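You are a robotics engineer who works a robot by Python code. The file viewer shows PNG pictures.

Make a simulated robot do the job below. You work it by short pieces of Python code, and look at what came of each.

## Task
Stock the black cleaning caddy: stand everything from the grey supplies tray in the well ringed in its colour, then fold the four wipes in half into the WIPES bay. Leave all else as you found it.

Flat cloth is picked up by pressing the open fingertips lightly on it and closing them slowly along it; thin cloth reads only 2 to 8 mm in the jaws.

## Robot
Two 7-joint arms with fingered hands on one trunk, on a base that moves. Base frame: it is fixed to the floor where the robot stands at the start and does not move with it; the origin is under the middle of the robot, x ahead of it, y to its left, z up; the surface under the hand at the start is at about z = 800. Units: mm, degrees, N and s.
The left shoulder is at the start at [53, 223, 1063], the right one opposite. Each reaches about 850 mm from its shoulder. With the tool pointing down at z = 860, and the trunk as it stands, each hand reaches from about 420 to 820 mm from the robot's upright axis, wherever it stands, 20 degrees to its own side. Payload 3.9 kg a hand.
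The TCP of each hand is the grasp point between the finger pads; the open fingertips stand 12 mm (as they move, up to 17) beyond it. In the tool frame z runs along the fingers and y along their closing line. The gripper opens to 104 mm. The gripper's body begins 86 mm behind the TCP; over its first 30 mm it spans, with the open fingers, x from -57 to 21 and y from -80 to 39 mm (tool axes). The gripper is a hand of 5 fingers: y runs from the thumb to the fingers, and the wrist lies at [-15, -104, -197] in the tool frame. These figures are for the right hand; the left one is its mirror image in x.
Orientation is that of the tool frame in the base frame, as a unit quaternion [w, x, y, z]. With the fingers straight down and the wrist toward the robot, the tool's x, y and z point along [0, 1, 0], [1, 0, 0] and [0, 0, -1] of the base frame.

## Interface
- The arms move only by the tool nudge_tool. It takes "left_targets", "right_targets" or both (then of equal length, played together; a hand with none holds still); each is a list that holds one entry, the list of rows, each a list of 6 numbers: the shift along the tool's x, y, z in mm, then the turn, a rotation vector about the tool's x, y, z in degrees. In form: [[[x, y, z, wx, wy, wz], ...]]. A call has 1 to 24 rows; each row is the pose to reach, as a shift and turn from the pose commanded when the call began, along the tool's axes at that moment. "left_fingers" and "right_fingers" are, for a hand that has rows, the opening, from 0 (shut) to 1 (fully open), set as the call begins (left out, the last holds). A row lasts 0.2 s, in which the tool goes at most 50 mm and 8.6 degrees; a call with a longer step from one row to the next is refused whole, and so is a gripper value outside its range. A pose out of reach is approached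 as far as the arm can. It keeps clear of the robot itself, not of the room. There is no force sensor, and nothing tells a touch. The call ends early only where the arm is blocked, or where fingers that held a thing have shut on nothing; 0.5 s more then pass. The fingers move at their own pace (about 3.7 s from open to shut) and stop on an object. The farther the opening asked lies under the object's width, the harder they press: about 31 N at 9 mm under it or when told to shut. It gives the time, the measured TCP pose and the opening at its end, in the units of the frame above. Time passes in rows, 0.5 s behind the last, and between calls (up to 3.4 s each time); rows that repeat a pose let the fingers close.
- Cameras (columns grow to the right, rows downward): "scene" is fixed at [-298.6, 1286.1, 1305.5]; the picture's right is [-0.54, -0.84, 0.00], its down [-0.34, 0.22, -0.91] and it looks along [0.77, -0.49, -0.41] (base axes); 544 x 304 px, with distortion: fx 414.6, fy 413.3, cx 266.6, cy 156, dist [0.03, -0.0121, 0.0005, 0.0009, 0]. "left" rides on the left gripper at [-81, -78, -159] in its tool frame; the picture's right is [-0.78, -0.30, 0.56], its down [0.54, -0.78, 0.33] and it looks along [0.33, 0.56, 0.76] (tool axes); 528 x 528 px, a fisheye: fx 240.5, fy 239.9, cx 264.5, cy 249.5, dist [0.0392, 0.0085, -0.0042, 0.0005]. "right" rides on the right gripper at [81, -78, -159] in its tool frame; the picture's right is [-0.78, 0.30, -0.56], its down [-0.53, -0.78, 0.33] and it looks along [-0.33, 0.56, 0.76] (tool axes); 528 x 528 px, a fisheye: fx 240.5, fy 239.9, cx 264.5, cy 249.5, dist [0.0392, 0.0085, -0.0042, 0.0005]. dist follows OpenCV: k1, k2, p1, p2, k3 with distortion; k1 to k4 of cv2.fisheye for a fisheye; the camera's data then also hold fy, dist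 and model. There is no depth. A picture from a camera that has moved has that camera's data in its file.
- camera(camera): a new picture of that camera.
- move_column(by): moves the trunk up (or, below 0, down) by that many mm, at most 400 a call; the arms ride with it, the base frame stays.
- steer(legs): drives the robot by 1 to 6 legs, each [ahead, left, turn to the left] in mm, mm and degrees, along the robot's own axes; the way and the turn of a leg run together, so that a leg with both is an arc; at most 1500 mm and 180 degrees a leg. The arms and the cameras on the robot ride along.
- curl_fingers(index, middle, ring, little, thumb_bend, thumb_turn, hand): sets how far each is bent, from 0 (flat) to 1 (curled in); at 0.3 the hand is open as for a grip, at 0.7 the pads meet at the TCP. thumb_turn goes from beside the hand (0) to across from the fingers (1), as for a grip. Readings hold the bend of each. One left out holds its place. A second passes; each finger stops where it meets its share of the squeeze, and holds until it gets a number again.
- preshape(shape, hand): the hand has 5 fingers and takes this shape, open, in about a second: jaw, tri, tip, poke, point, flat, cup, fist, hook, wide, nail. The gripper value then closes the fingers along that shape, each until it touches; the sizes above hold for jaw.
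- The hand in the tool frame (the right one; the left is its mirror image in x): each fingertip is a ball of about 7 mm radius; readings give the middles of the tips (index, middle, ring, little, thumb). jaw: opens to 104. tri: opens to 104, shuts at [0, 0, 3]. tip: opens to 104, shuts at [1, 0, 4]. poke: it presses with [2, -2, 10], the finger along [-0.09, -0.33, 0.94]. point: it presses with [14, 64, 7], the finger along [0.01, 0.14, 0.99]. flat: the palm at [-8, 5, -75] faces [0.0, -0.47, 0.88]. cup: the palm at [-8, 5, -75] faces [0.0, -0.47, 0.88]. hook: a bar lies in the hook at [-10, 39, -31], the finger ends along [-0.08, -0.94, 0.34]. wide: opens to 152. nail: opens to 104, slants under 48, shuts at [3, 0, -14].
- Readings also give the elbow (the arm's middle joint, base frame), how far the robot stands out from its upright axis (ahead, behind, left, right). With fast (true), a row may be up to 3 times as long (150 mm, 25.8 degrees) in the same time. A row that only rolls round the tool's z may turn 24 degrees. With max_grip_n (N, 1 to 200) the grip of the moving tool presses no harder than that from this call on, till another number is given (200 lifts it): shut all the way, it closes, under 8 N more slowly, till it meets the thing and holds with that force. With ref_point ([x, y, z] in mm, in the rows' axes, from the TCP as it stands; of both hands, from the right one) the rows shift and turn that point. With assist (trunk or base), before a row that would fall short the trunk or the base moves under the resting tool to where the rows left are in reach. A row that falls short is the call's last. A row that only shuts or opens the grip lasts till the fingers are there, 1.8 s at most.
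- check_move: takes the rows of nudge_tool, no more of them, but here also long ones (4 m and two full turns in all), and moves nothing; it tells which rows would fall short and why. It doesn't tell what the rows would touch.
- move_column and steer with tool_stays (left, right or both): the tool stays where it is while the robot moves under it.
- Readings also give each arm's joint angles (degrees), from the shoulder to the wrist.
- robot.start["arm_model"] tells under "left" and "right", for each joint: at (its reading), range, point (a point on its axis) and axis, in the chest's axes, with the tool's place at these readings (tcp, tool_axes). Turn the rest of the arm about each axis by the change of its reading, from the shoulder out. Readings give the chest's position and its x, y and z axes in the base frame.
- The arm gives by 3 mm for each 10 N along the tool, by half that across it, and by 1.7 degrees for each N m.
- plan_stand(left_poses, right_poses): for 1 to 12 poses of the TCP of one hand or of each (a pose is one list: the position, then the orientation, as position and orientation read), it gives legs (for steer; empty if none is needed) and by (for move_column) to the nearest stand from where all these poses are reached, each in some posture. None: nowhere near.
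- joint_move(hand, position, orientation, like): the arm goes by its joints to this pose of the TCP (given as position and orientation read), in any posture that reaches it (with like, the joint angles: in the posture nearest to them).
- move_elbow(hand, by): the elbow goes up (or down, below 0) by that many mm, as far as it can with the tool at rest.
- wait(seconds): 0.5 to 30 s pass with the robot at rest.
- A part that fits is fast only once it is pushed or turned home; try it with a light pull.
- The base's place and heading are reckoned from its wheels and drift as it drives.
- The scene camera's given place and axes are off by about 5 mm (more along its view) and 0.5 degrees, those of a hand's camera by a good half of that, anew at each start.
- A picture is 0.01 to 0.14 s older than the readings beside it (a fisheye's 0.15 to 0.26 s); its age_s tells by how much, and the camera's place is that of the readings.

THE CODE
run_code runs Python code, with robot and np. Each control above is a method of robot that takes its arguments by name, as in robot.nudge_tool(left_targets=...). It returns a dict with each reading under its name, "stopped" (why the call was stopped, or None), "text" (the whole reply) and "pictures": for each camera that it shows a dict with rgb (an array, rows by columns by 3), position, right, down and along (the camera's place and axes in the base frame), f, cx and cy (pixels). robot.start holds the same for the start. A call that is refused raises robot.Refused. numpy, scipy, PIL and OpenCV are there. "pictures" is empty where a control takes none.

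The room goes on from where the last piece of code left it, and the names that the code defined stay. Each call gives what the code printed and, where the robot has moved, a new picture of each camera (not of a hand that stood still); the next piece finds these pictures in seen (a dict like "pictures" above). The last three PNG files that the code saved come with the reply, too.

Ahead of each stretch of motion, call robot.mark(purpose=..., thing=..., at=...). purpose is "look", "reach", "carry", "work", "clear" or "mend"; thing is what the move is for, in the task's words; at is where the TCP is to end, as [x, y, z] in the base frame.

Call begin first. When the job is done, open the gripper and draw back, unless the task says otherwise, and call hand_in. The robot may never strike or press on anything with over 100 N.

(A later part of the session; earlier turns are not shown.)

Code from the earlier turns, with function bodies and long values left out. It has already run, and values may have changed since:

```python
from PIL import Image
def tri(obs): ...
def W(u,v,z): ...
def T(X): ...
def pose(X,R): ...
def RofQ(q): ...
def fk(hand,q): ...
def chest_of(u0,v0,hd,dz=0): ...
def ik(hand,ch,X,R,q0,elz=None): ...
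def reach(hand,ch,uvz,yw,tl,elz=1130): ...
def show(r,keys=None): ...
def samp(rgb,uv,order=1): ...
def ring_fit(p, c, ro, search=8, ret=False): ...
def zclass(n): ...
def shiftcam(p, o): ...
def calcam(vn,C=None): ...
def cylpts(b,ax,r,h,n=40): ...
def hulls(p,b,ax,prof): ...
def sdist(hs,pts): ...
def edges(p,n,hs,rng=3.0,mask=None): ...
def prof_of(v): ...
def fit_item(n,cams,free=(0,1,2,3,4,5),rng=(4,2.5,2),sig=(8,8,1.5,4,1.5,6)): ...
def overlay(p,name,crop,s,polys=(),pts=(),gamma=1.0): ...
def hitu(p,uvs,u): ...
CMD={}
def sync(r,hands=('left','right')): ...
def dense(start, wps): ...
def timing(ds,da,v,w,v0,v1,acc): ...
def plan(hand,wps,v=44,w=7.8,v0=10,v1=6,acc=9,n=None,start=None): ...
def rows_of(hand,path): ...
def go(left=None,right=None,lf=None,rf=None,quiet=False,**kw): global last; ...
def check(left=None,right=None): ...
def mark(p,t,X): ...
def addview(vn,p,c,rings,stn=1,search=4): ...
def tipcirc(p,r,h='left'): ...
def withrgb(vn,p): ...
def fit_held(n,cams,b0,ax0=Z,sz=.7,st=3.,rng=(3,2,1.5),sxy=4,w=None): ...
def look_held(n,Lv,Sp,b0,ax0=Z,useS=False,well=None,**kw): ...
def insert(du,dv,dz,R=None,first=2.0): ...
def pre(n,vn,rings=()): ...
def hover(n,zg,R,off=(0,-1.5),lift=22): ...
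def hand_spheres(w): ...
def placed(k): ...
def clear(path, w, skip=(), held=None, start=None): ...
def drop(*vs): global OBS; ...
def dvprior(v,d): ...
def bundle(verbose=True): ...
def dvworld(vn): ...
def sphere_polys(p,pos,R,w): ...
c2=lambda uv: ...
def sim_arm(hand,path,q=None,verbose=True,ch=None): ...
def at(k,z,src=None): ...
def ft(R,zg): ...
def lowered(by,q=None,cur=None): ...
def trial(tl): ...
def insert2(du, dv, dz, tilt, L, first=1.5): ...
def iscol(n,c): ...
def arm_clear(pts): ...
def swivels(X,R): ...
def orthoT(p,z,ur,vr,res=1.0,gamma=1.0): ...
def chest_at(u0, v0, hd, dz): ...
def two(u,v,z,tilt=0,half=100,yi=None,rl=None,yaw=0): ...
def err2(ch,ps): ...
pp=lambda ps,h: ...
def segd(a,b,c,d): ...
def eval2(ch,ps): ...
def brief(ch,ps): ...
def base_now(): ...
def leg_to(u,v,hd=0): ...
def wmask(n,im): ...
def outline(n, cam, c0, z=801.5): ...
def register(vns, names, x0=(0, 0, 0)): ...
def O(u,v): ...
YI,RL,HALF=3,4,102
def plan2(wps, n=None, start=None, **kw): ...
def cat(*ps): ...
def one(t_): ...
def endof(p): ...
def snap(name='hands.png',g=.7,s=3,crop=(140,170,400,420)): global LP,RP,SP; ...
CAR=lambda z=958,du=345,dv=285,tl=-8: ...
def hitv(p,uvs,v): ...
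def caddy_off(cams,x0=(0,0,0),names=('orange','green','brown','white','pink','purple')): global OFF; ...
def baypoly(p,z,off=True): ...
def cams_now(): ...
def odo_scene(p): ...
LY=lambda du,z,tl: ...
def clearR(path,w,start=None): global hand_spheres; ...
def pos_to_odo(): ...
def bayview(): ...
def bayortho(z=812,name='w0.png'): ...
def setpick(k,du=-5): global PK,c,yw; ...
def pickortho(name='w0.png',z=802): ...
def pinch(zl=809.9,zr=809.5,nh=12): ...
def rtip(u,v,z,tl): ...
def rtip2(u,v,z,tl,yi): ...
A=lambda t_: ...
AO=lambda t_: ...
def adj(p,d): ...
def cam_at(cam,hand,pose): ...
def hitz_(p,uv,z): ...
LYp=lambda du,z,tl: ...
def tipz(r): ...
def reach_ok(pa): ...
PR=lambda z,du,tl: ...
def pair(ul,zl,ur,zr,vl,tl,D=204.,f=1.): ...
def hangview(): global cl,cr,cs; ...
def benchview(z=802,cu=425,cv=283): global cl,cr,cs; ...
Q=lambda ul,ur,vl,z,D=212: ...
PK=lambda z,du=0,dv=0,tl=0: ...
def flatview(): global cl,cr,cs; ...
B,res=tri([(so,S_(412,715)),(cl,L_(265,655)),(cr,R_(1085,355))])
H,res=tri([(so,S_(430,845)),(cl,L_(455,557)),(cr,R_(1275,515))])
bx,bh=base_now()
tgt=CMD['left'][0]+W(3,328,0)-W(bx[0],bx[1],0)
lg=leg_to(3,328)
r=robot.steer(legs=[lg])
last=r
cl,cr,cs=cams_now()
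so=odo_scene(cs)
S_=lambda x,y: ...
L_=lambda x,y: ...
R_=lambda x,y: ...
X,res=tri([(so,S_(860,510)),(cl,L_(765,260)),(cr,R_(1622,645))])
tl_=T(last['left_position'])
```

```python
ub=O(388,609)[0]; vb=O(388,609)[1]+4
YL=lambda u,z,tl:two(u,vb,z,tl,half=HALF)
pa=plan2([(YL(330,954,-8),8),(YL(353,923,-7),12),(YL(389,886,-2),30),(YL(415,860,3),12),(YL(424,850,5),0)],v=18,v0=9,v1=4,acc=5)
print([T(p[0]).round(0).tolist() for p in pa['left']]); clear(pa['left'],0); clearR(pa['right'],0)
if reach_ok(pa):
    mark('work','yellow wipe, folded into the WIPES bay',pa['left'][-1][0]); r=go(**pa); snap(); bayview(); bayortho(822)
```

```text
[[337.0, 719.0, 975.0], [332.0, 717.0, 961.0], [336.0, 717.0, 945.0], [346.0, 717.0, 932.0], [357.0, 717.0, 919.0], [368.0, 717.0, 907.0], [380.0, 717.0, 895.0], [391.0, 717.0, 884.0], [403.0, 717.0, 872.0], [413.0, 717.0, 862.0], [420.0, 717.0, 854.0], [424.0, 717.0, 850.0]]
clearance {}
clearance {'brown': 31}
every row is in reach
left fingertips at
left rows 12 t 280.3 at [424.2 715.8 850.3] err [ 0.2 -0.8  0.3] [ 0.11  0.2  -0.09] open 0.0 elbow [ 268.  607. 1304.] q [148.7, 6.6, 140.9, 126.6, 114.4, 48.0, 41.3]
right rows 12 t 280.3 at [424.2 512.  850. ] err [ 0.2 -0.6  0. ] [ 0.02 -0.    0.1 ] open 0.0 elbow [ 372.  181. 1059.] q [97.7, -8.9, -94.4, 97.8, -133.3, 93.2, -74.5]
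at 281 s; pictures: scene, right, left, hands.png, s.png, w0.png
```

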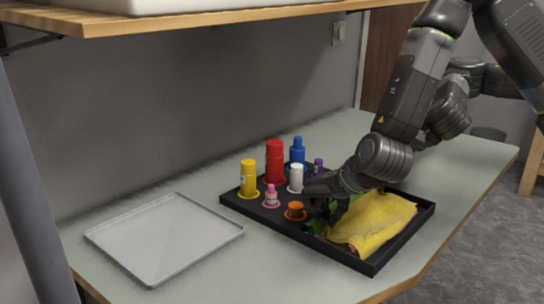

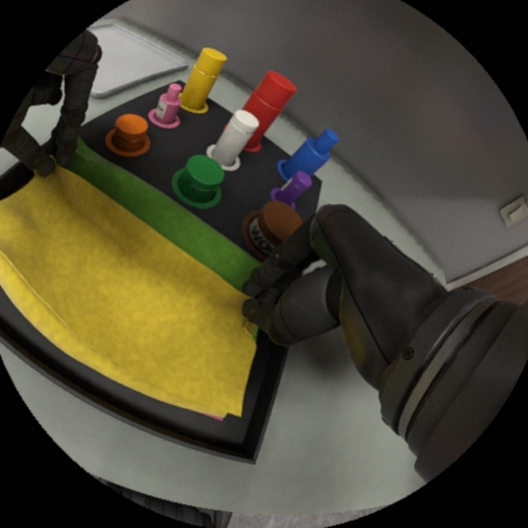

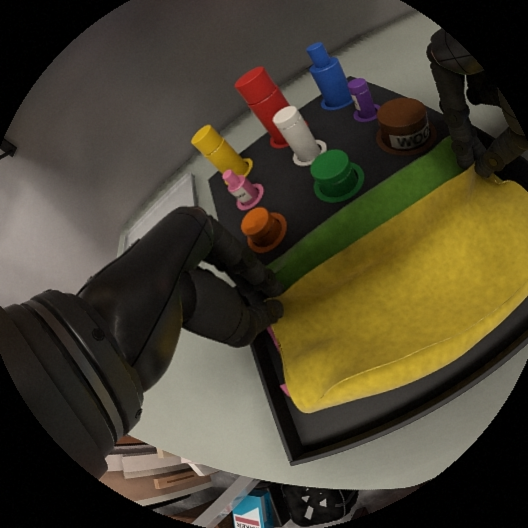

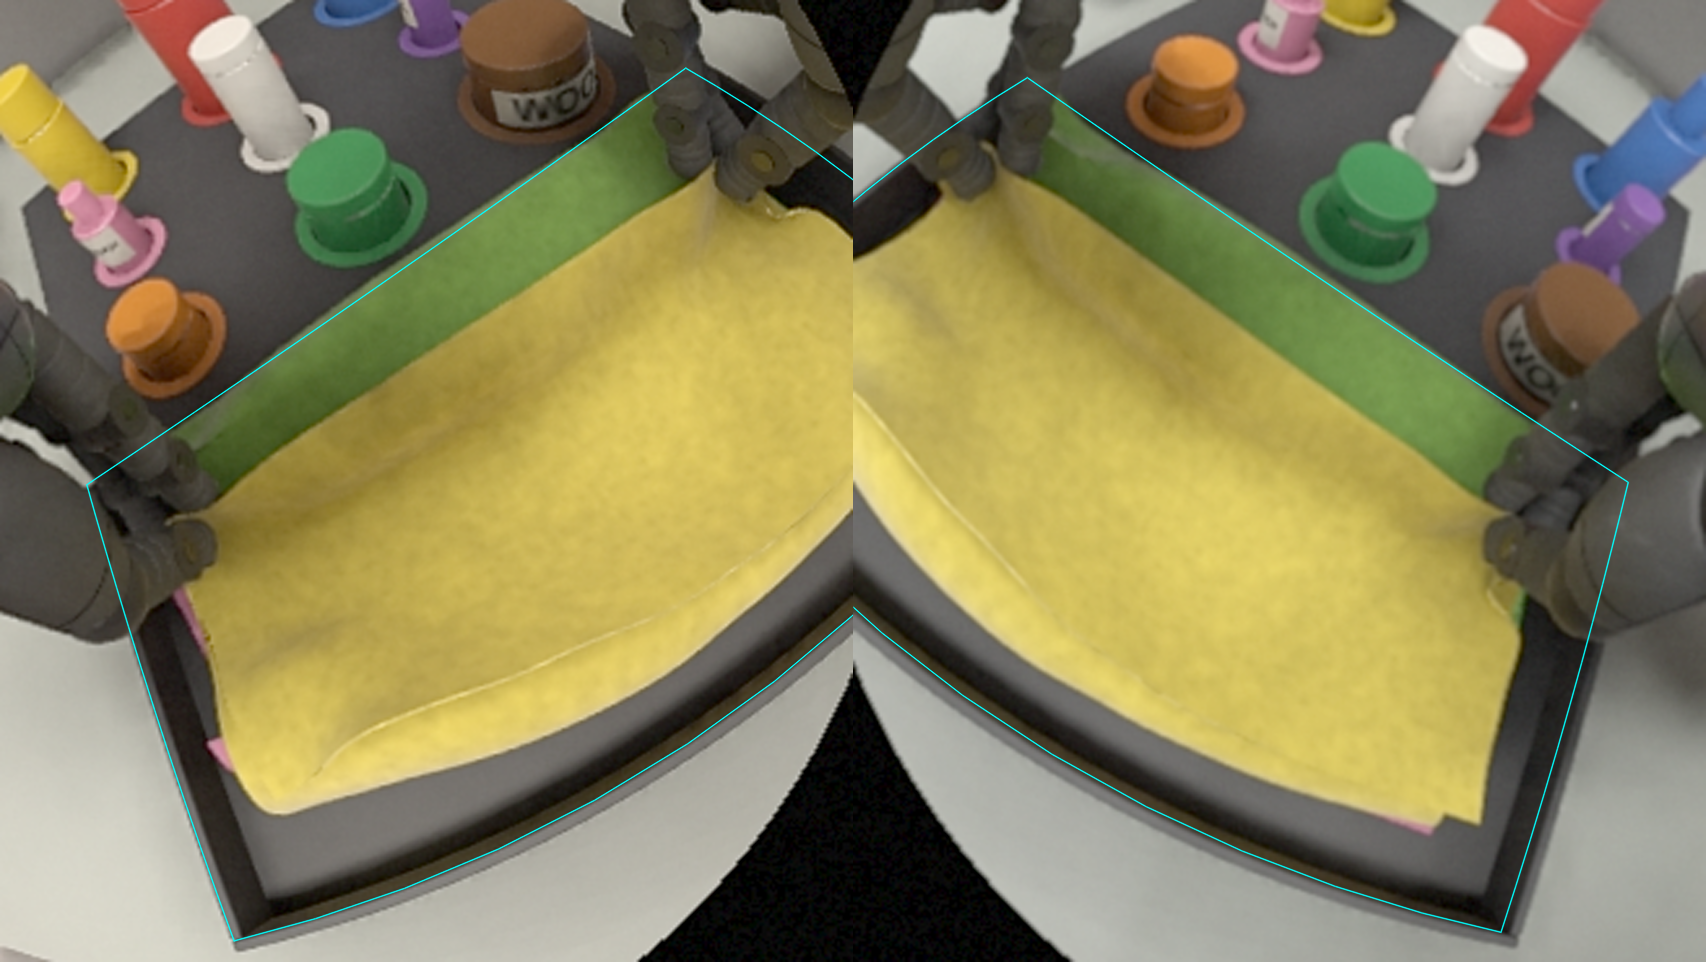

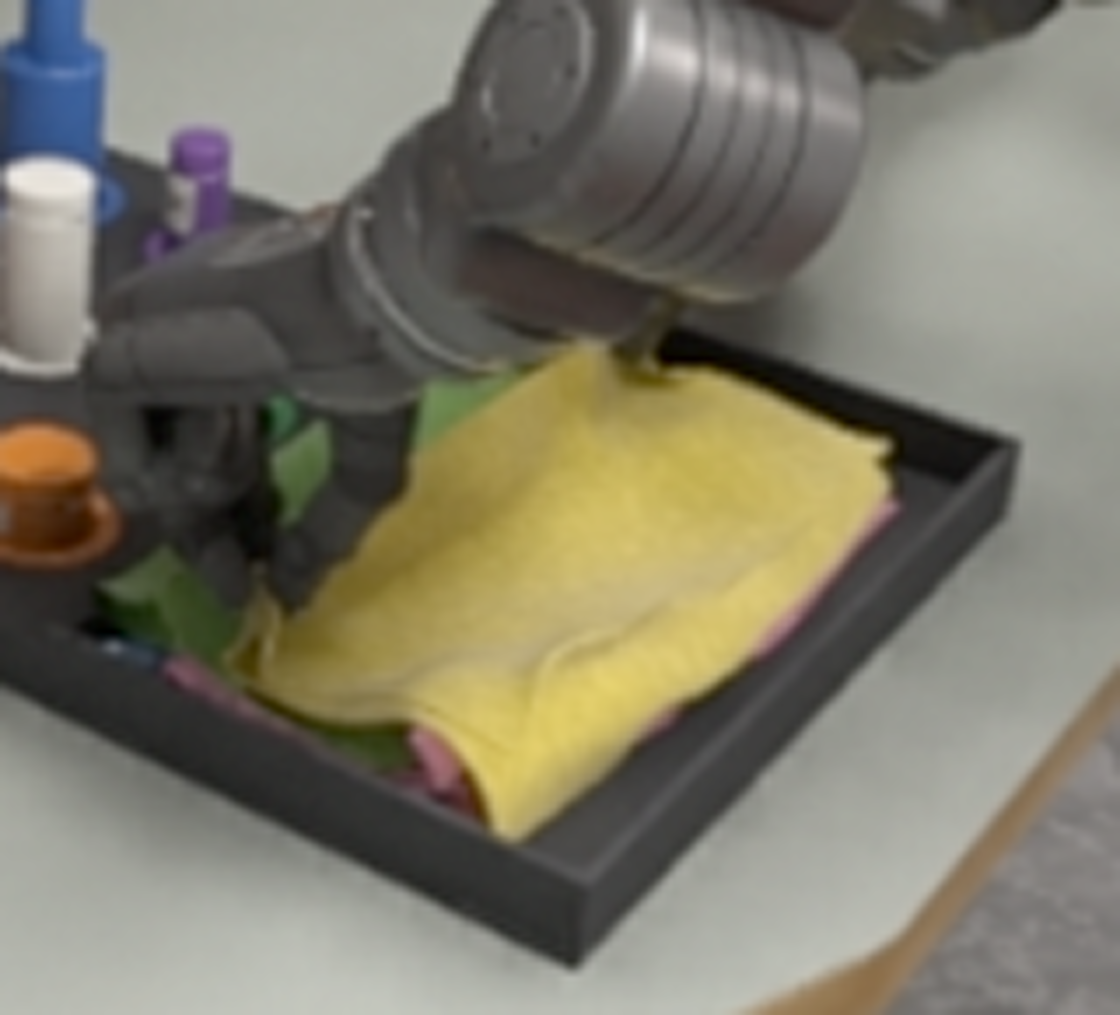

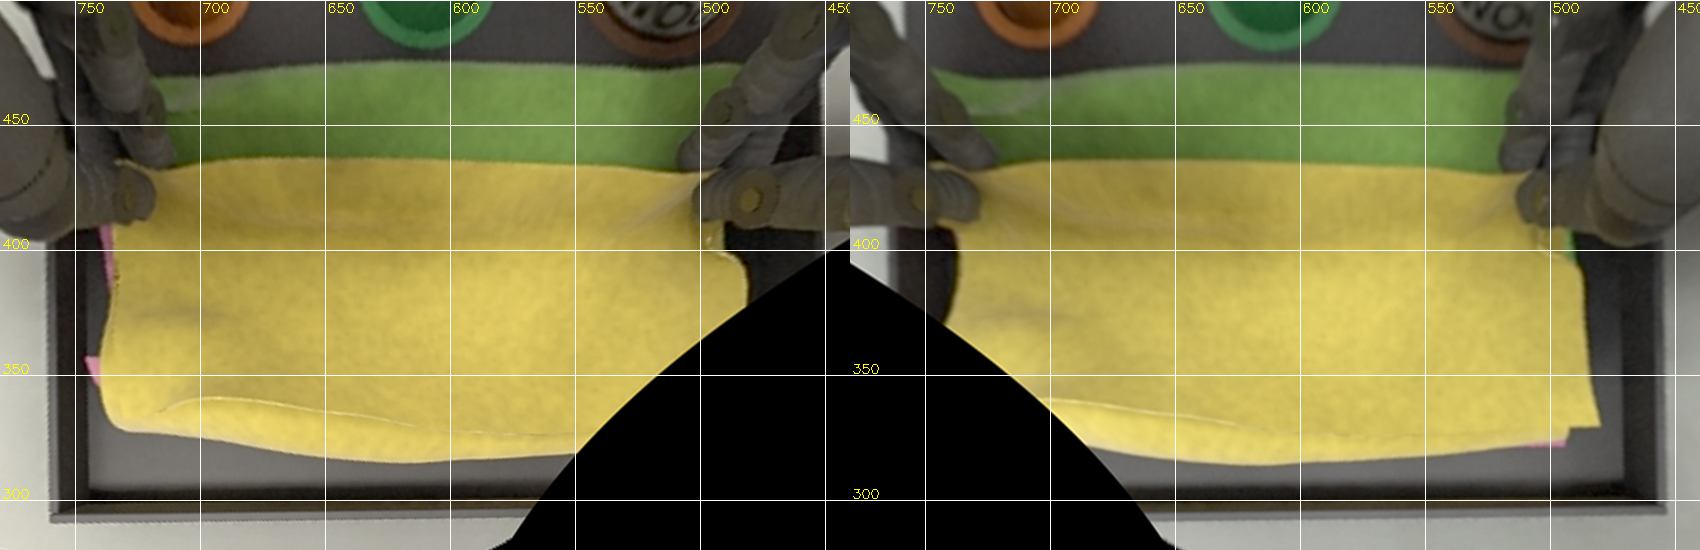

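```python
pa=plan2([(YL(385,892,-3),25),(YL(338,950,-10),18),(YL(318,962,-12),8),(YL(313,950,-12),0)],v=24,v0=9,v1=5,acc=6)
print([T(p[0]).round(0).tolist() for p in pa['left']]); sim_arm('left',pa['left'])
if reach_ok(pa):
    mark('mend','yellow wipe and pink wipe',pa['left'][-1][0]); r=go(**pa); snap(); hangview()
```

```text
[[416.0, 717.0, 859.0], [404.0, 717.0, 872.0], [389.0, 717.0, 889.0], [373.0, 717.0, 907.0], [358.0, 717.0, 925.0], [343.0, 717.0, 943.0], [328.0, 717.0, 956.0], [316.0, 717.0, 957.0], [313.0, 717.0, 950.0]]
  arm: shelf (208, 1.0, [343.0, 717.0, 943.0], [213.0, 528.0, 1349.0]) err 0.0 end q [162.  -9. 122. 131.  70.  54.  77.] elbow [ 204.  520. 1353.] min q4 127
every row is in reach
left fingertips at
left rows 9 t 283.3 at [313.3 716.4 950.4] err [ 0.3 -0.2  0.4] [ 0.04 -0.26  0.02] open 0.0 elbow [ 167.  544. 1372.] q [169.6, -4.9, 127.9, 131.6, 63.5, 45.5, 81.9]
right rows 9 t 283.3 at [313.6 511.7 950.6] err [ 0.6 -1.   0.6] [ 0.09  0.14 -0.12] open 0.0 elbow [ 346.  188. 1187.] q [120.6, -10.1, -87.3, 101.7, -94.0, 89.1, -67.8]
at 283 s; pictures: scene, right, left, s.png, hands.png
```

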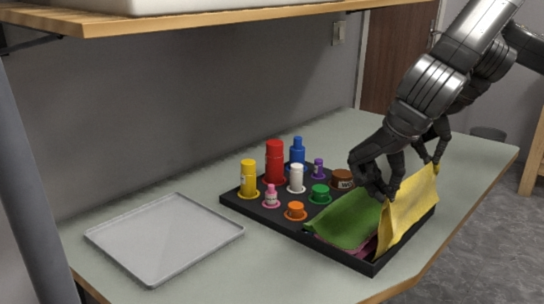

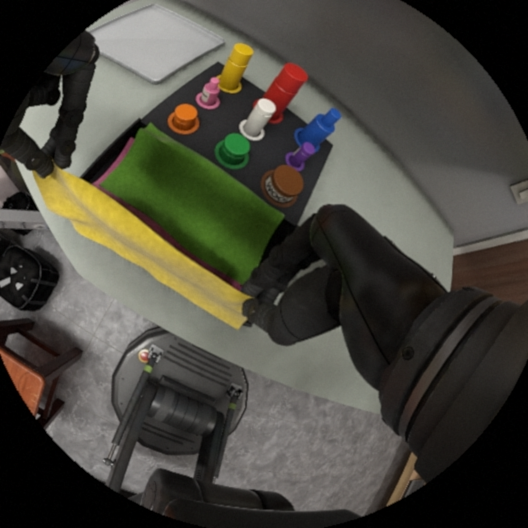

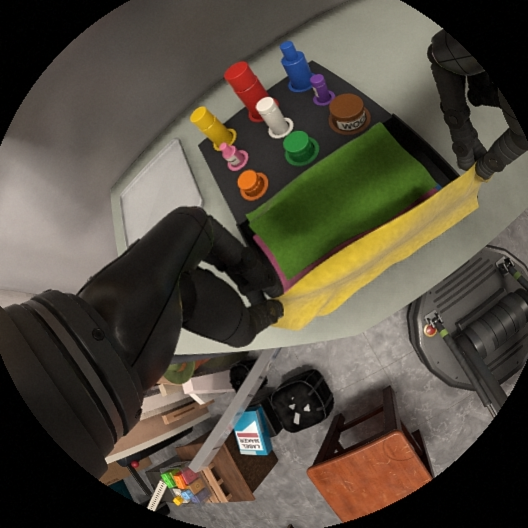

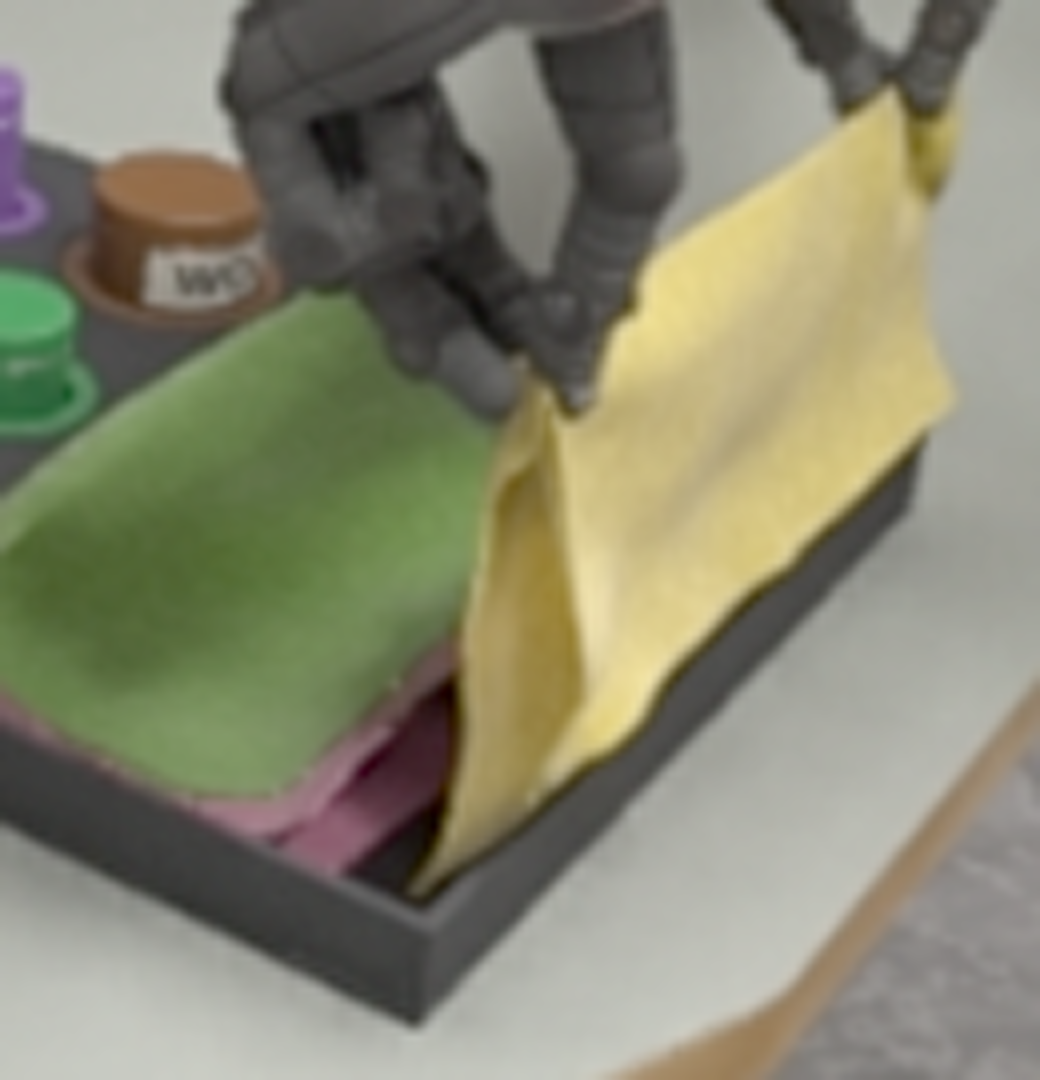

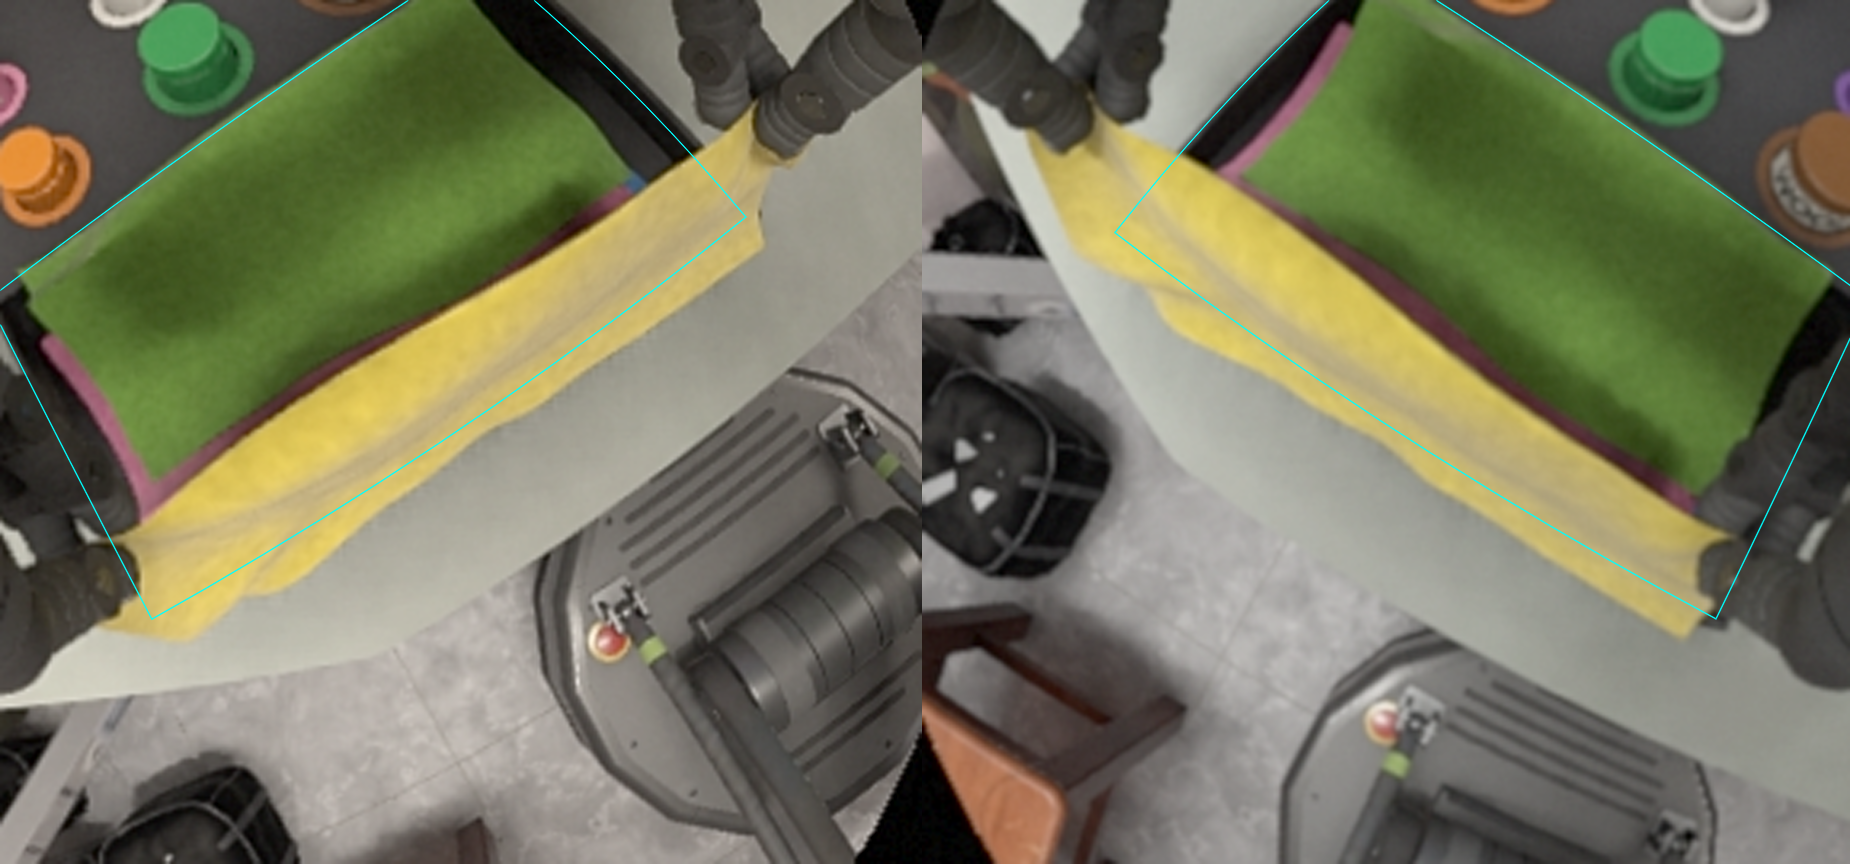

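```python
hangview()
print({h:(T(CMD[h][0]).round(1)) for h in CMD}, HALF, vb)
```

```text
{'left': array([313. , 716.6, 950. ]), 'right': array([313. , 512.6, 950. ])} 102 614.6463341771755
at 283 s; pictures: s.png, hands.png
```

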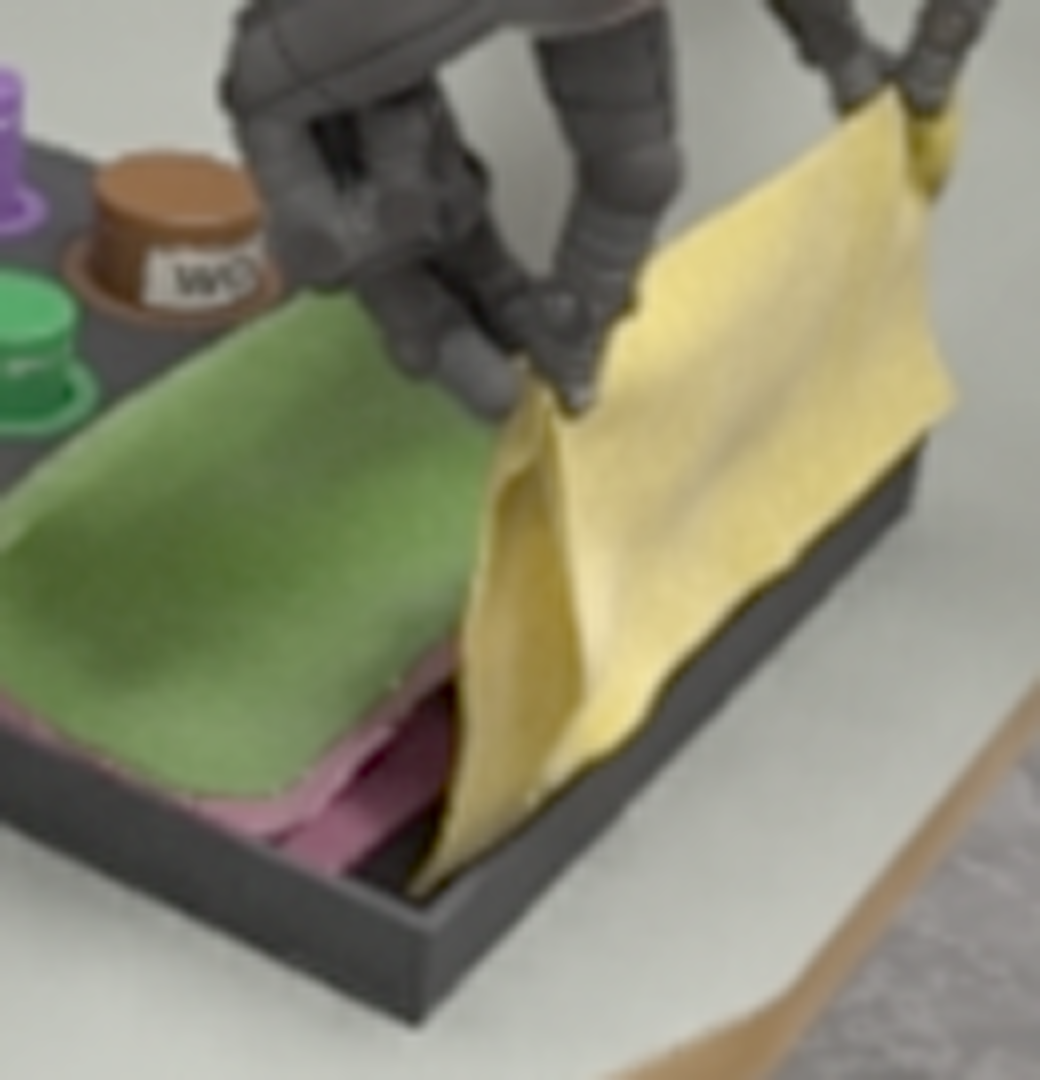

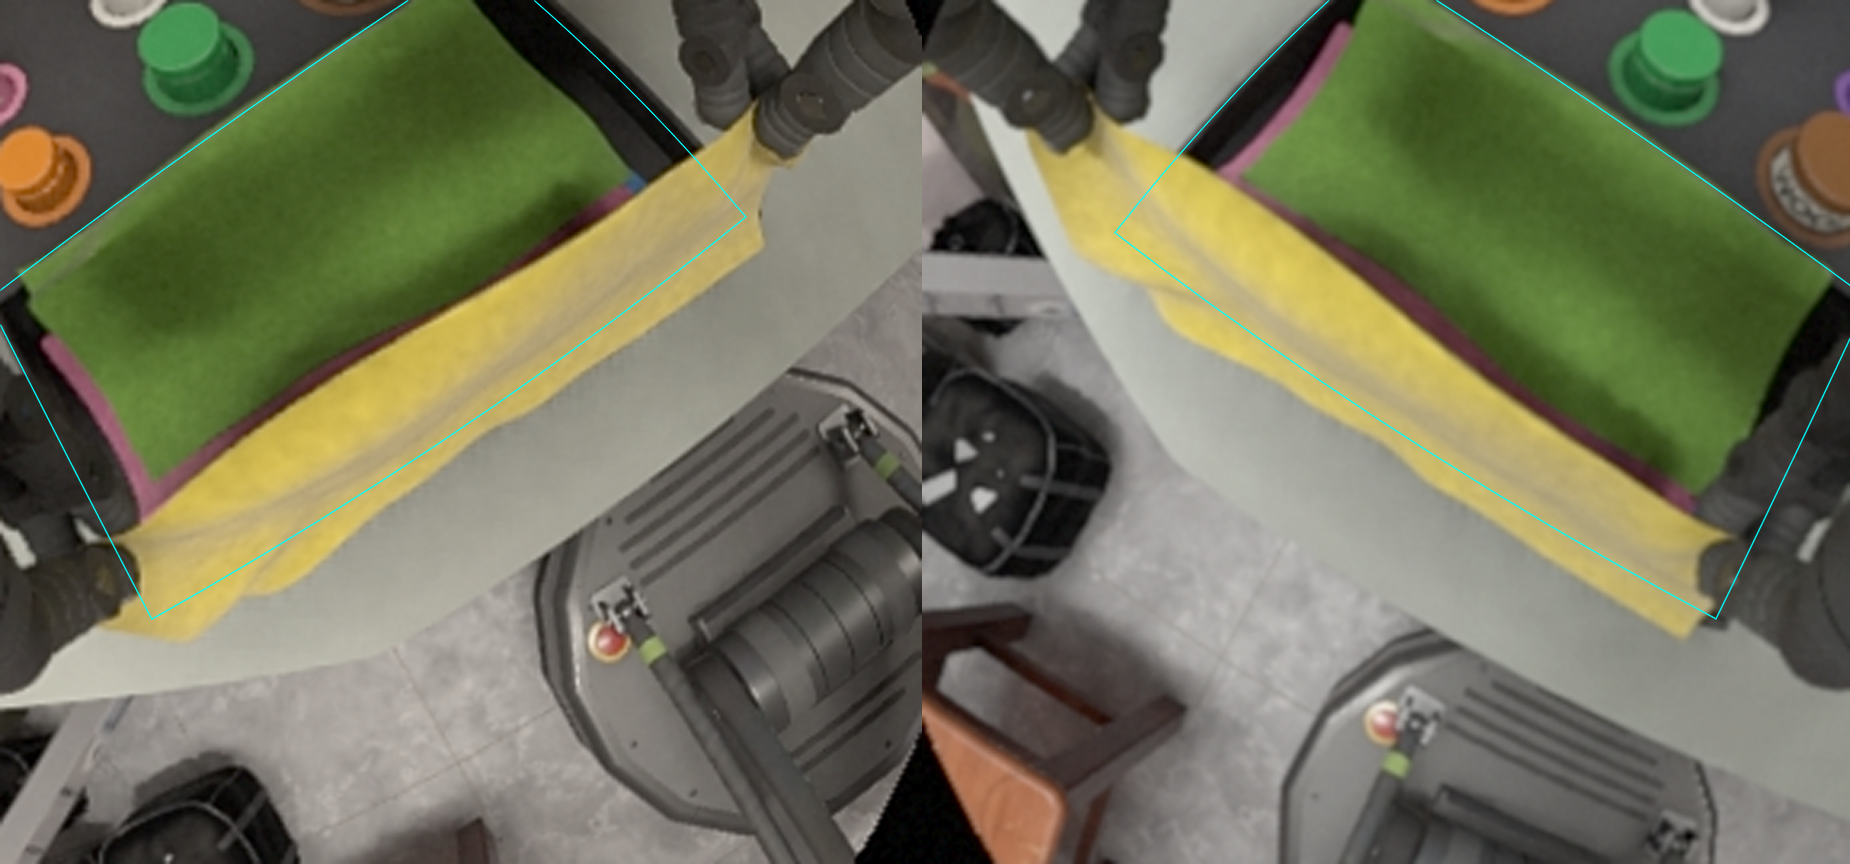

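```python
full=plan2([(YL(314,942,-12),4),(YL(338,936,-11),10),(YL(355,918,-8),12),(YL(389,886,-2),30),(YL(413,860,3),12),(YL(423,850,5),0)],v=16,v0=9,v1=4,acc=5)
for p,R in full['left']: print(T(p).round(1),end=' ')
print(); 
k=[i for i,(p,R) in enumerate(full['left']) if T(p)[0]>=350][0]+1
pa={h:full[h][:k] for h in full}
if reach_ok(full):
    mark('work','yellow wipe, folded into the WIPES bay',YL(423,850,5)['left'][0])
    go(**pa); hangview()
```

```text
[317.9 716.6 941. ] [332.5 716.6 937.1] [345.2 716.6 928.3] [356.1 716.6 917.1] [367.4 716.6 906.4] [378.7 716.6 895.6] [389.8 716.6 884.7] [400.6 716.6 873.4] [410.9 716.6 862.4] [418.6 716.6 854.5] [423.  716.6 850. ] 
every row is in reach
left fingertips at
left rows 4 t 284.6 at [356.6 716.2 917.2] err [ 0.5 -0.5  0.1] [-0.11  0.18 -0.11] open 0.0 elbow [ 203.  565. 1355.] q [162.9, -1.0, 133.2, 129.1, 77.8, 42.5, 72.8]
right rows 4 t 284.6 at [356.7 511.3 917.4] err [ 0.6 -1.3  0.3] [ 0.05  0.09 -0.15] open 0.0 elbow [ 353.  184. 1171.] q [118.0, -9.4, -93.5, 100.2, -101.4, 85.2, -69.6]
at 285 s; pictures: scene, right, left, s.png, hands.png
```

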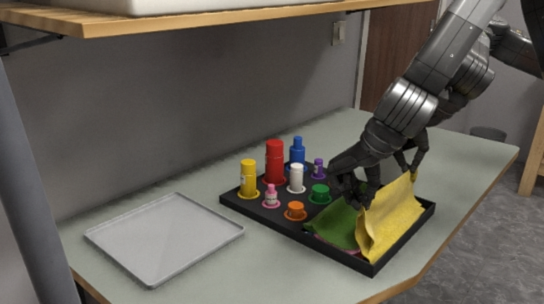

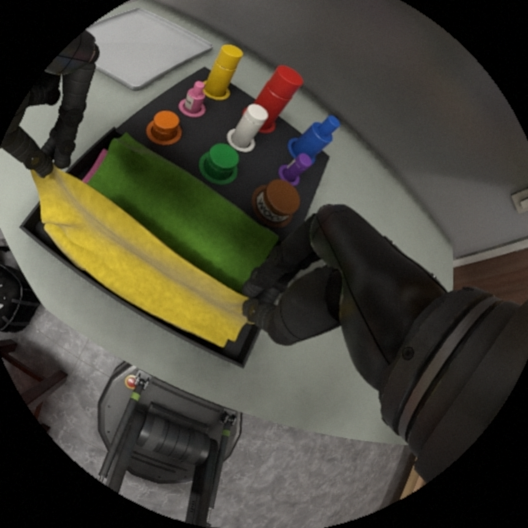

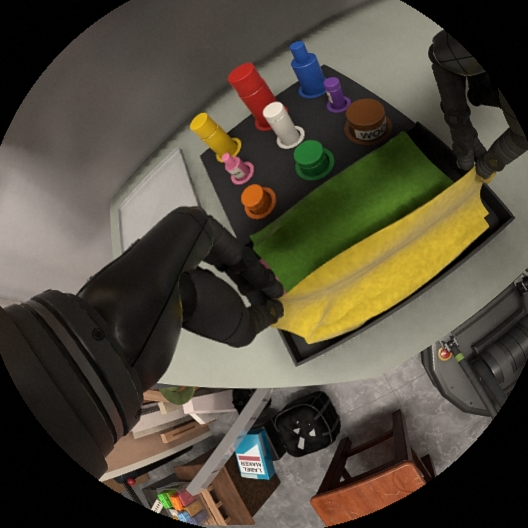

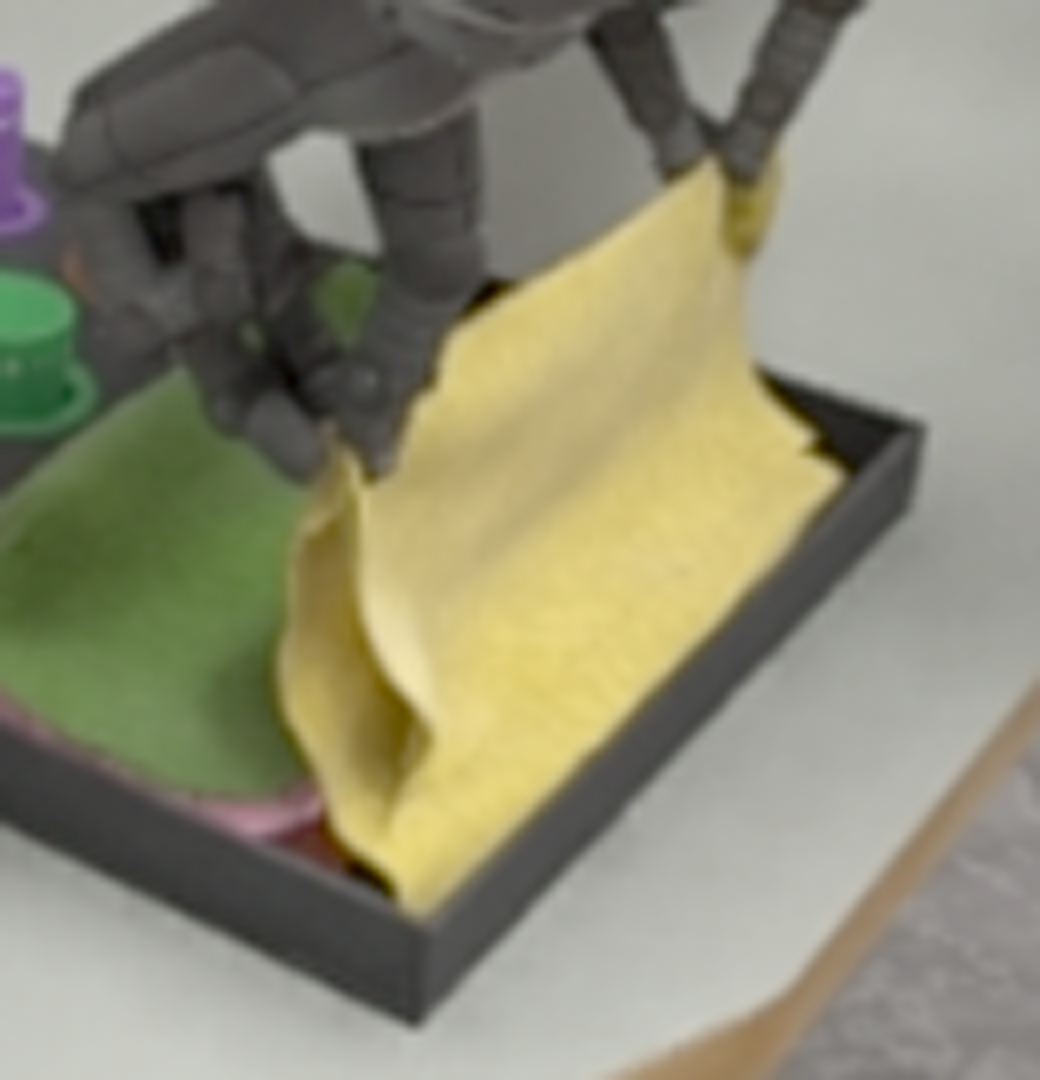

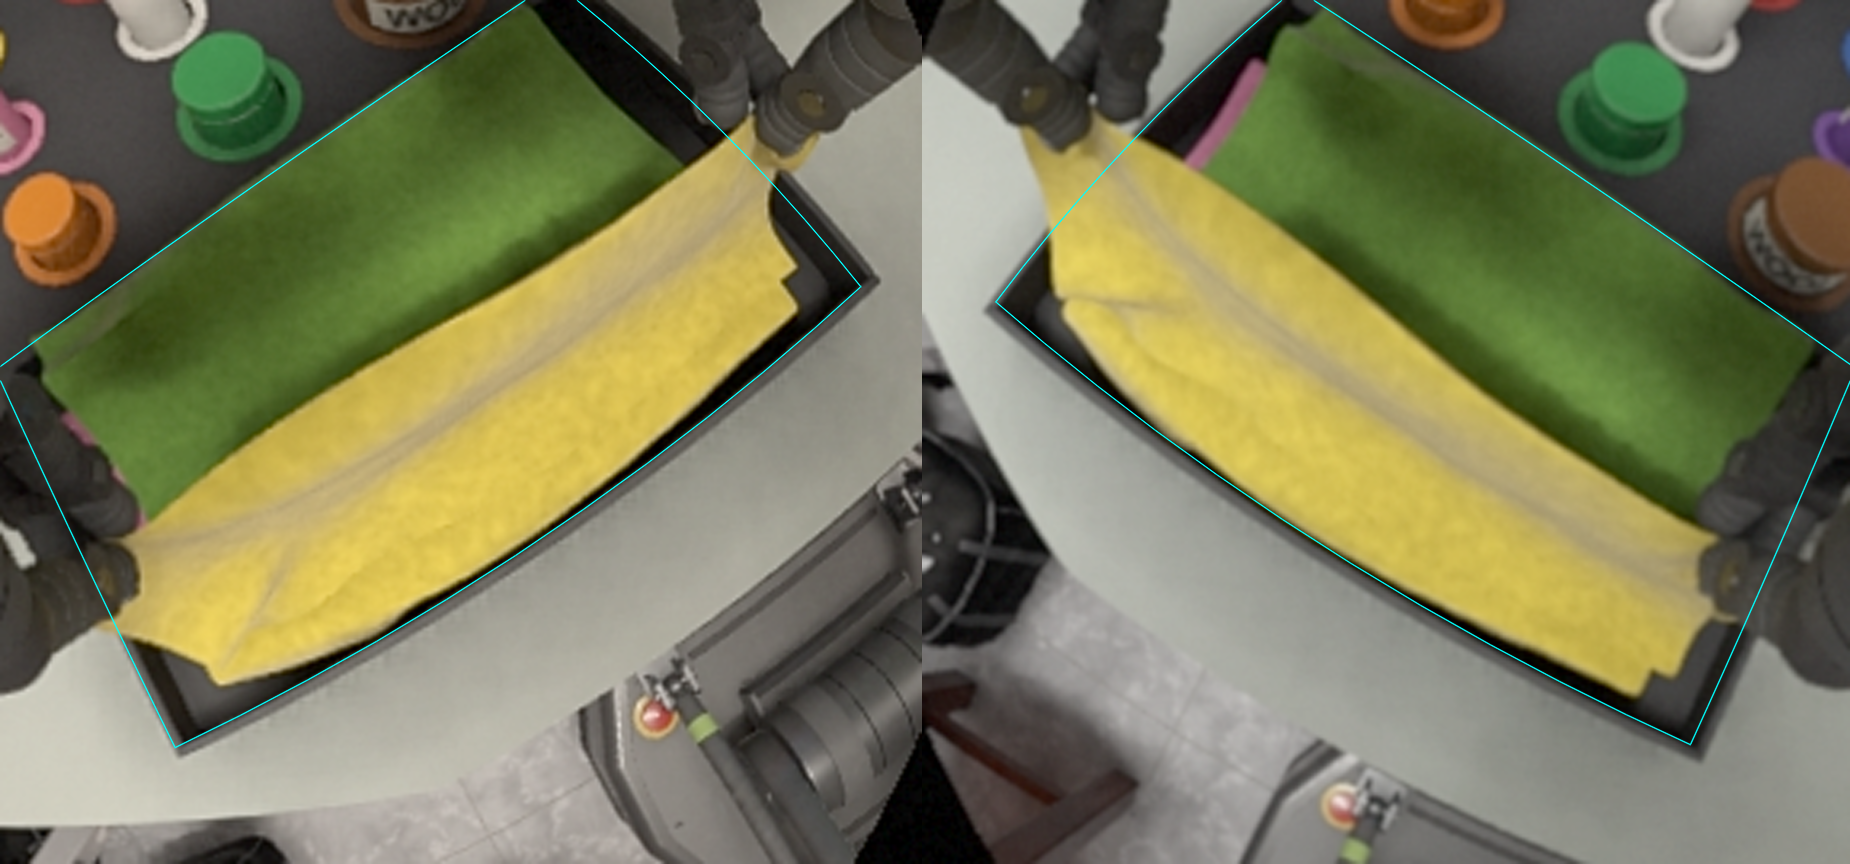

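```python
pa={h:full[h][k:] for h in full}
go(**pa); bayview(); bayortho(822)
```

```text
left rows 7 t 286.5 at [423.  716.3 850.9] err [-0.  -0.4  0.9] [ 0.04  0.29 -0.1 ] open 0.0 elbow [ 262.  615. 1308.] q [150.1, 8.0, 141.5, 126.8, 113.9, 46.4, 40.4]
right rows 7 t 286.5 at [423.5 511.4 850.7] err [ 0.5 -1.3  0.7] [ 0.03  0.   -0.06] open 0.0 elbow [ 371.  182. 1067.] q [99.2, -9.0, -95.4, 97.9, -131.8, 92.4, -73.5]
at 287 s; pictures: scene, right, left, hands.png, s.png, w0.png
```

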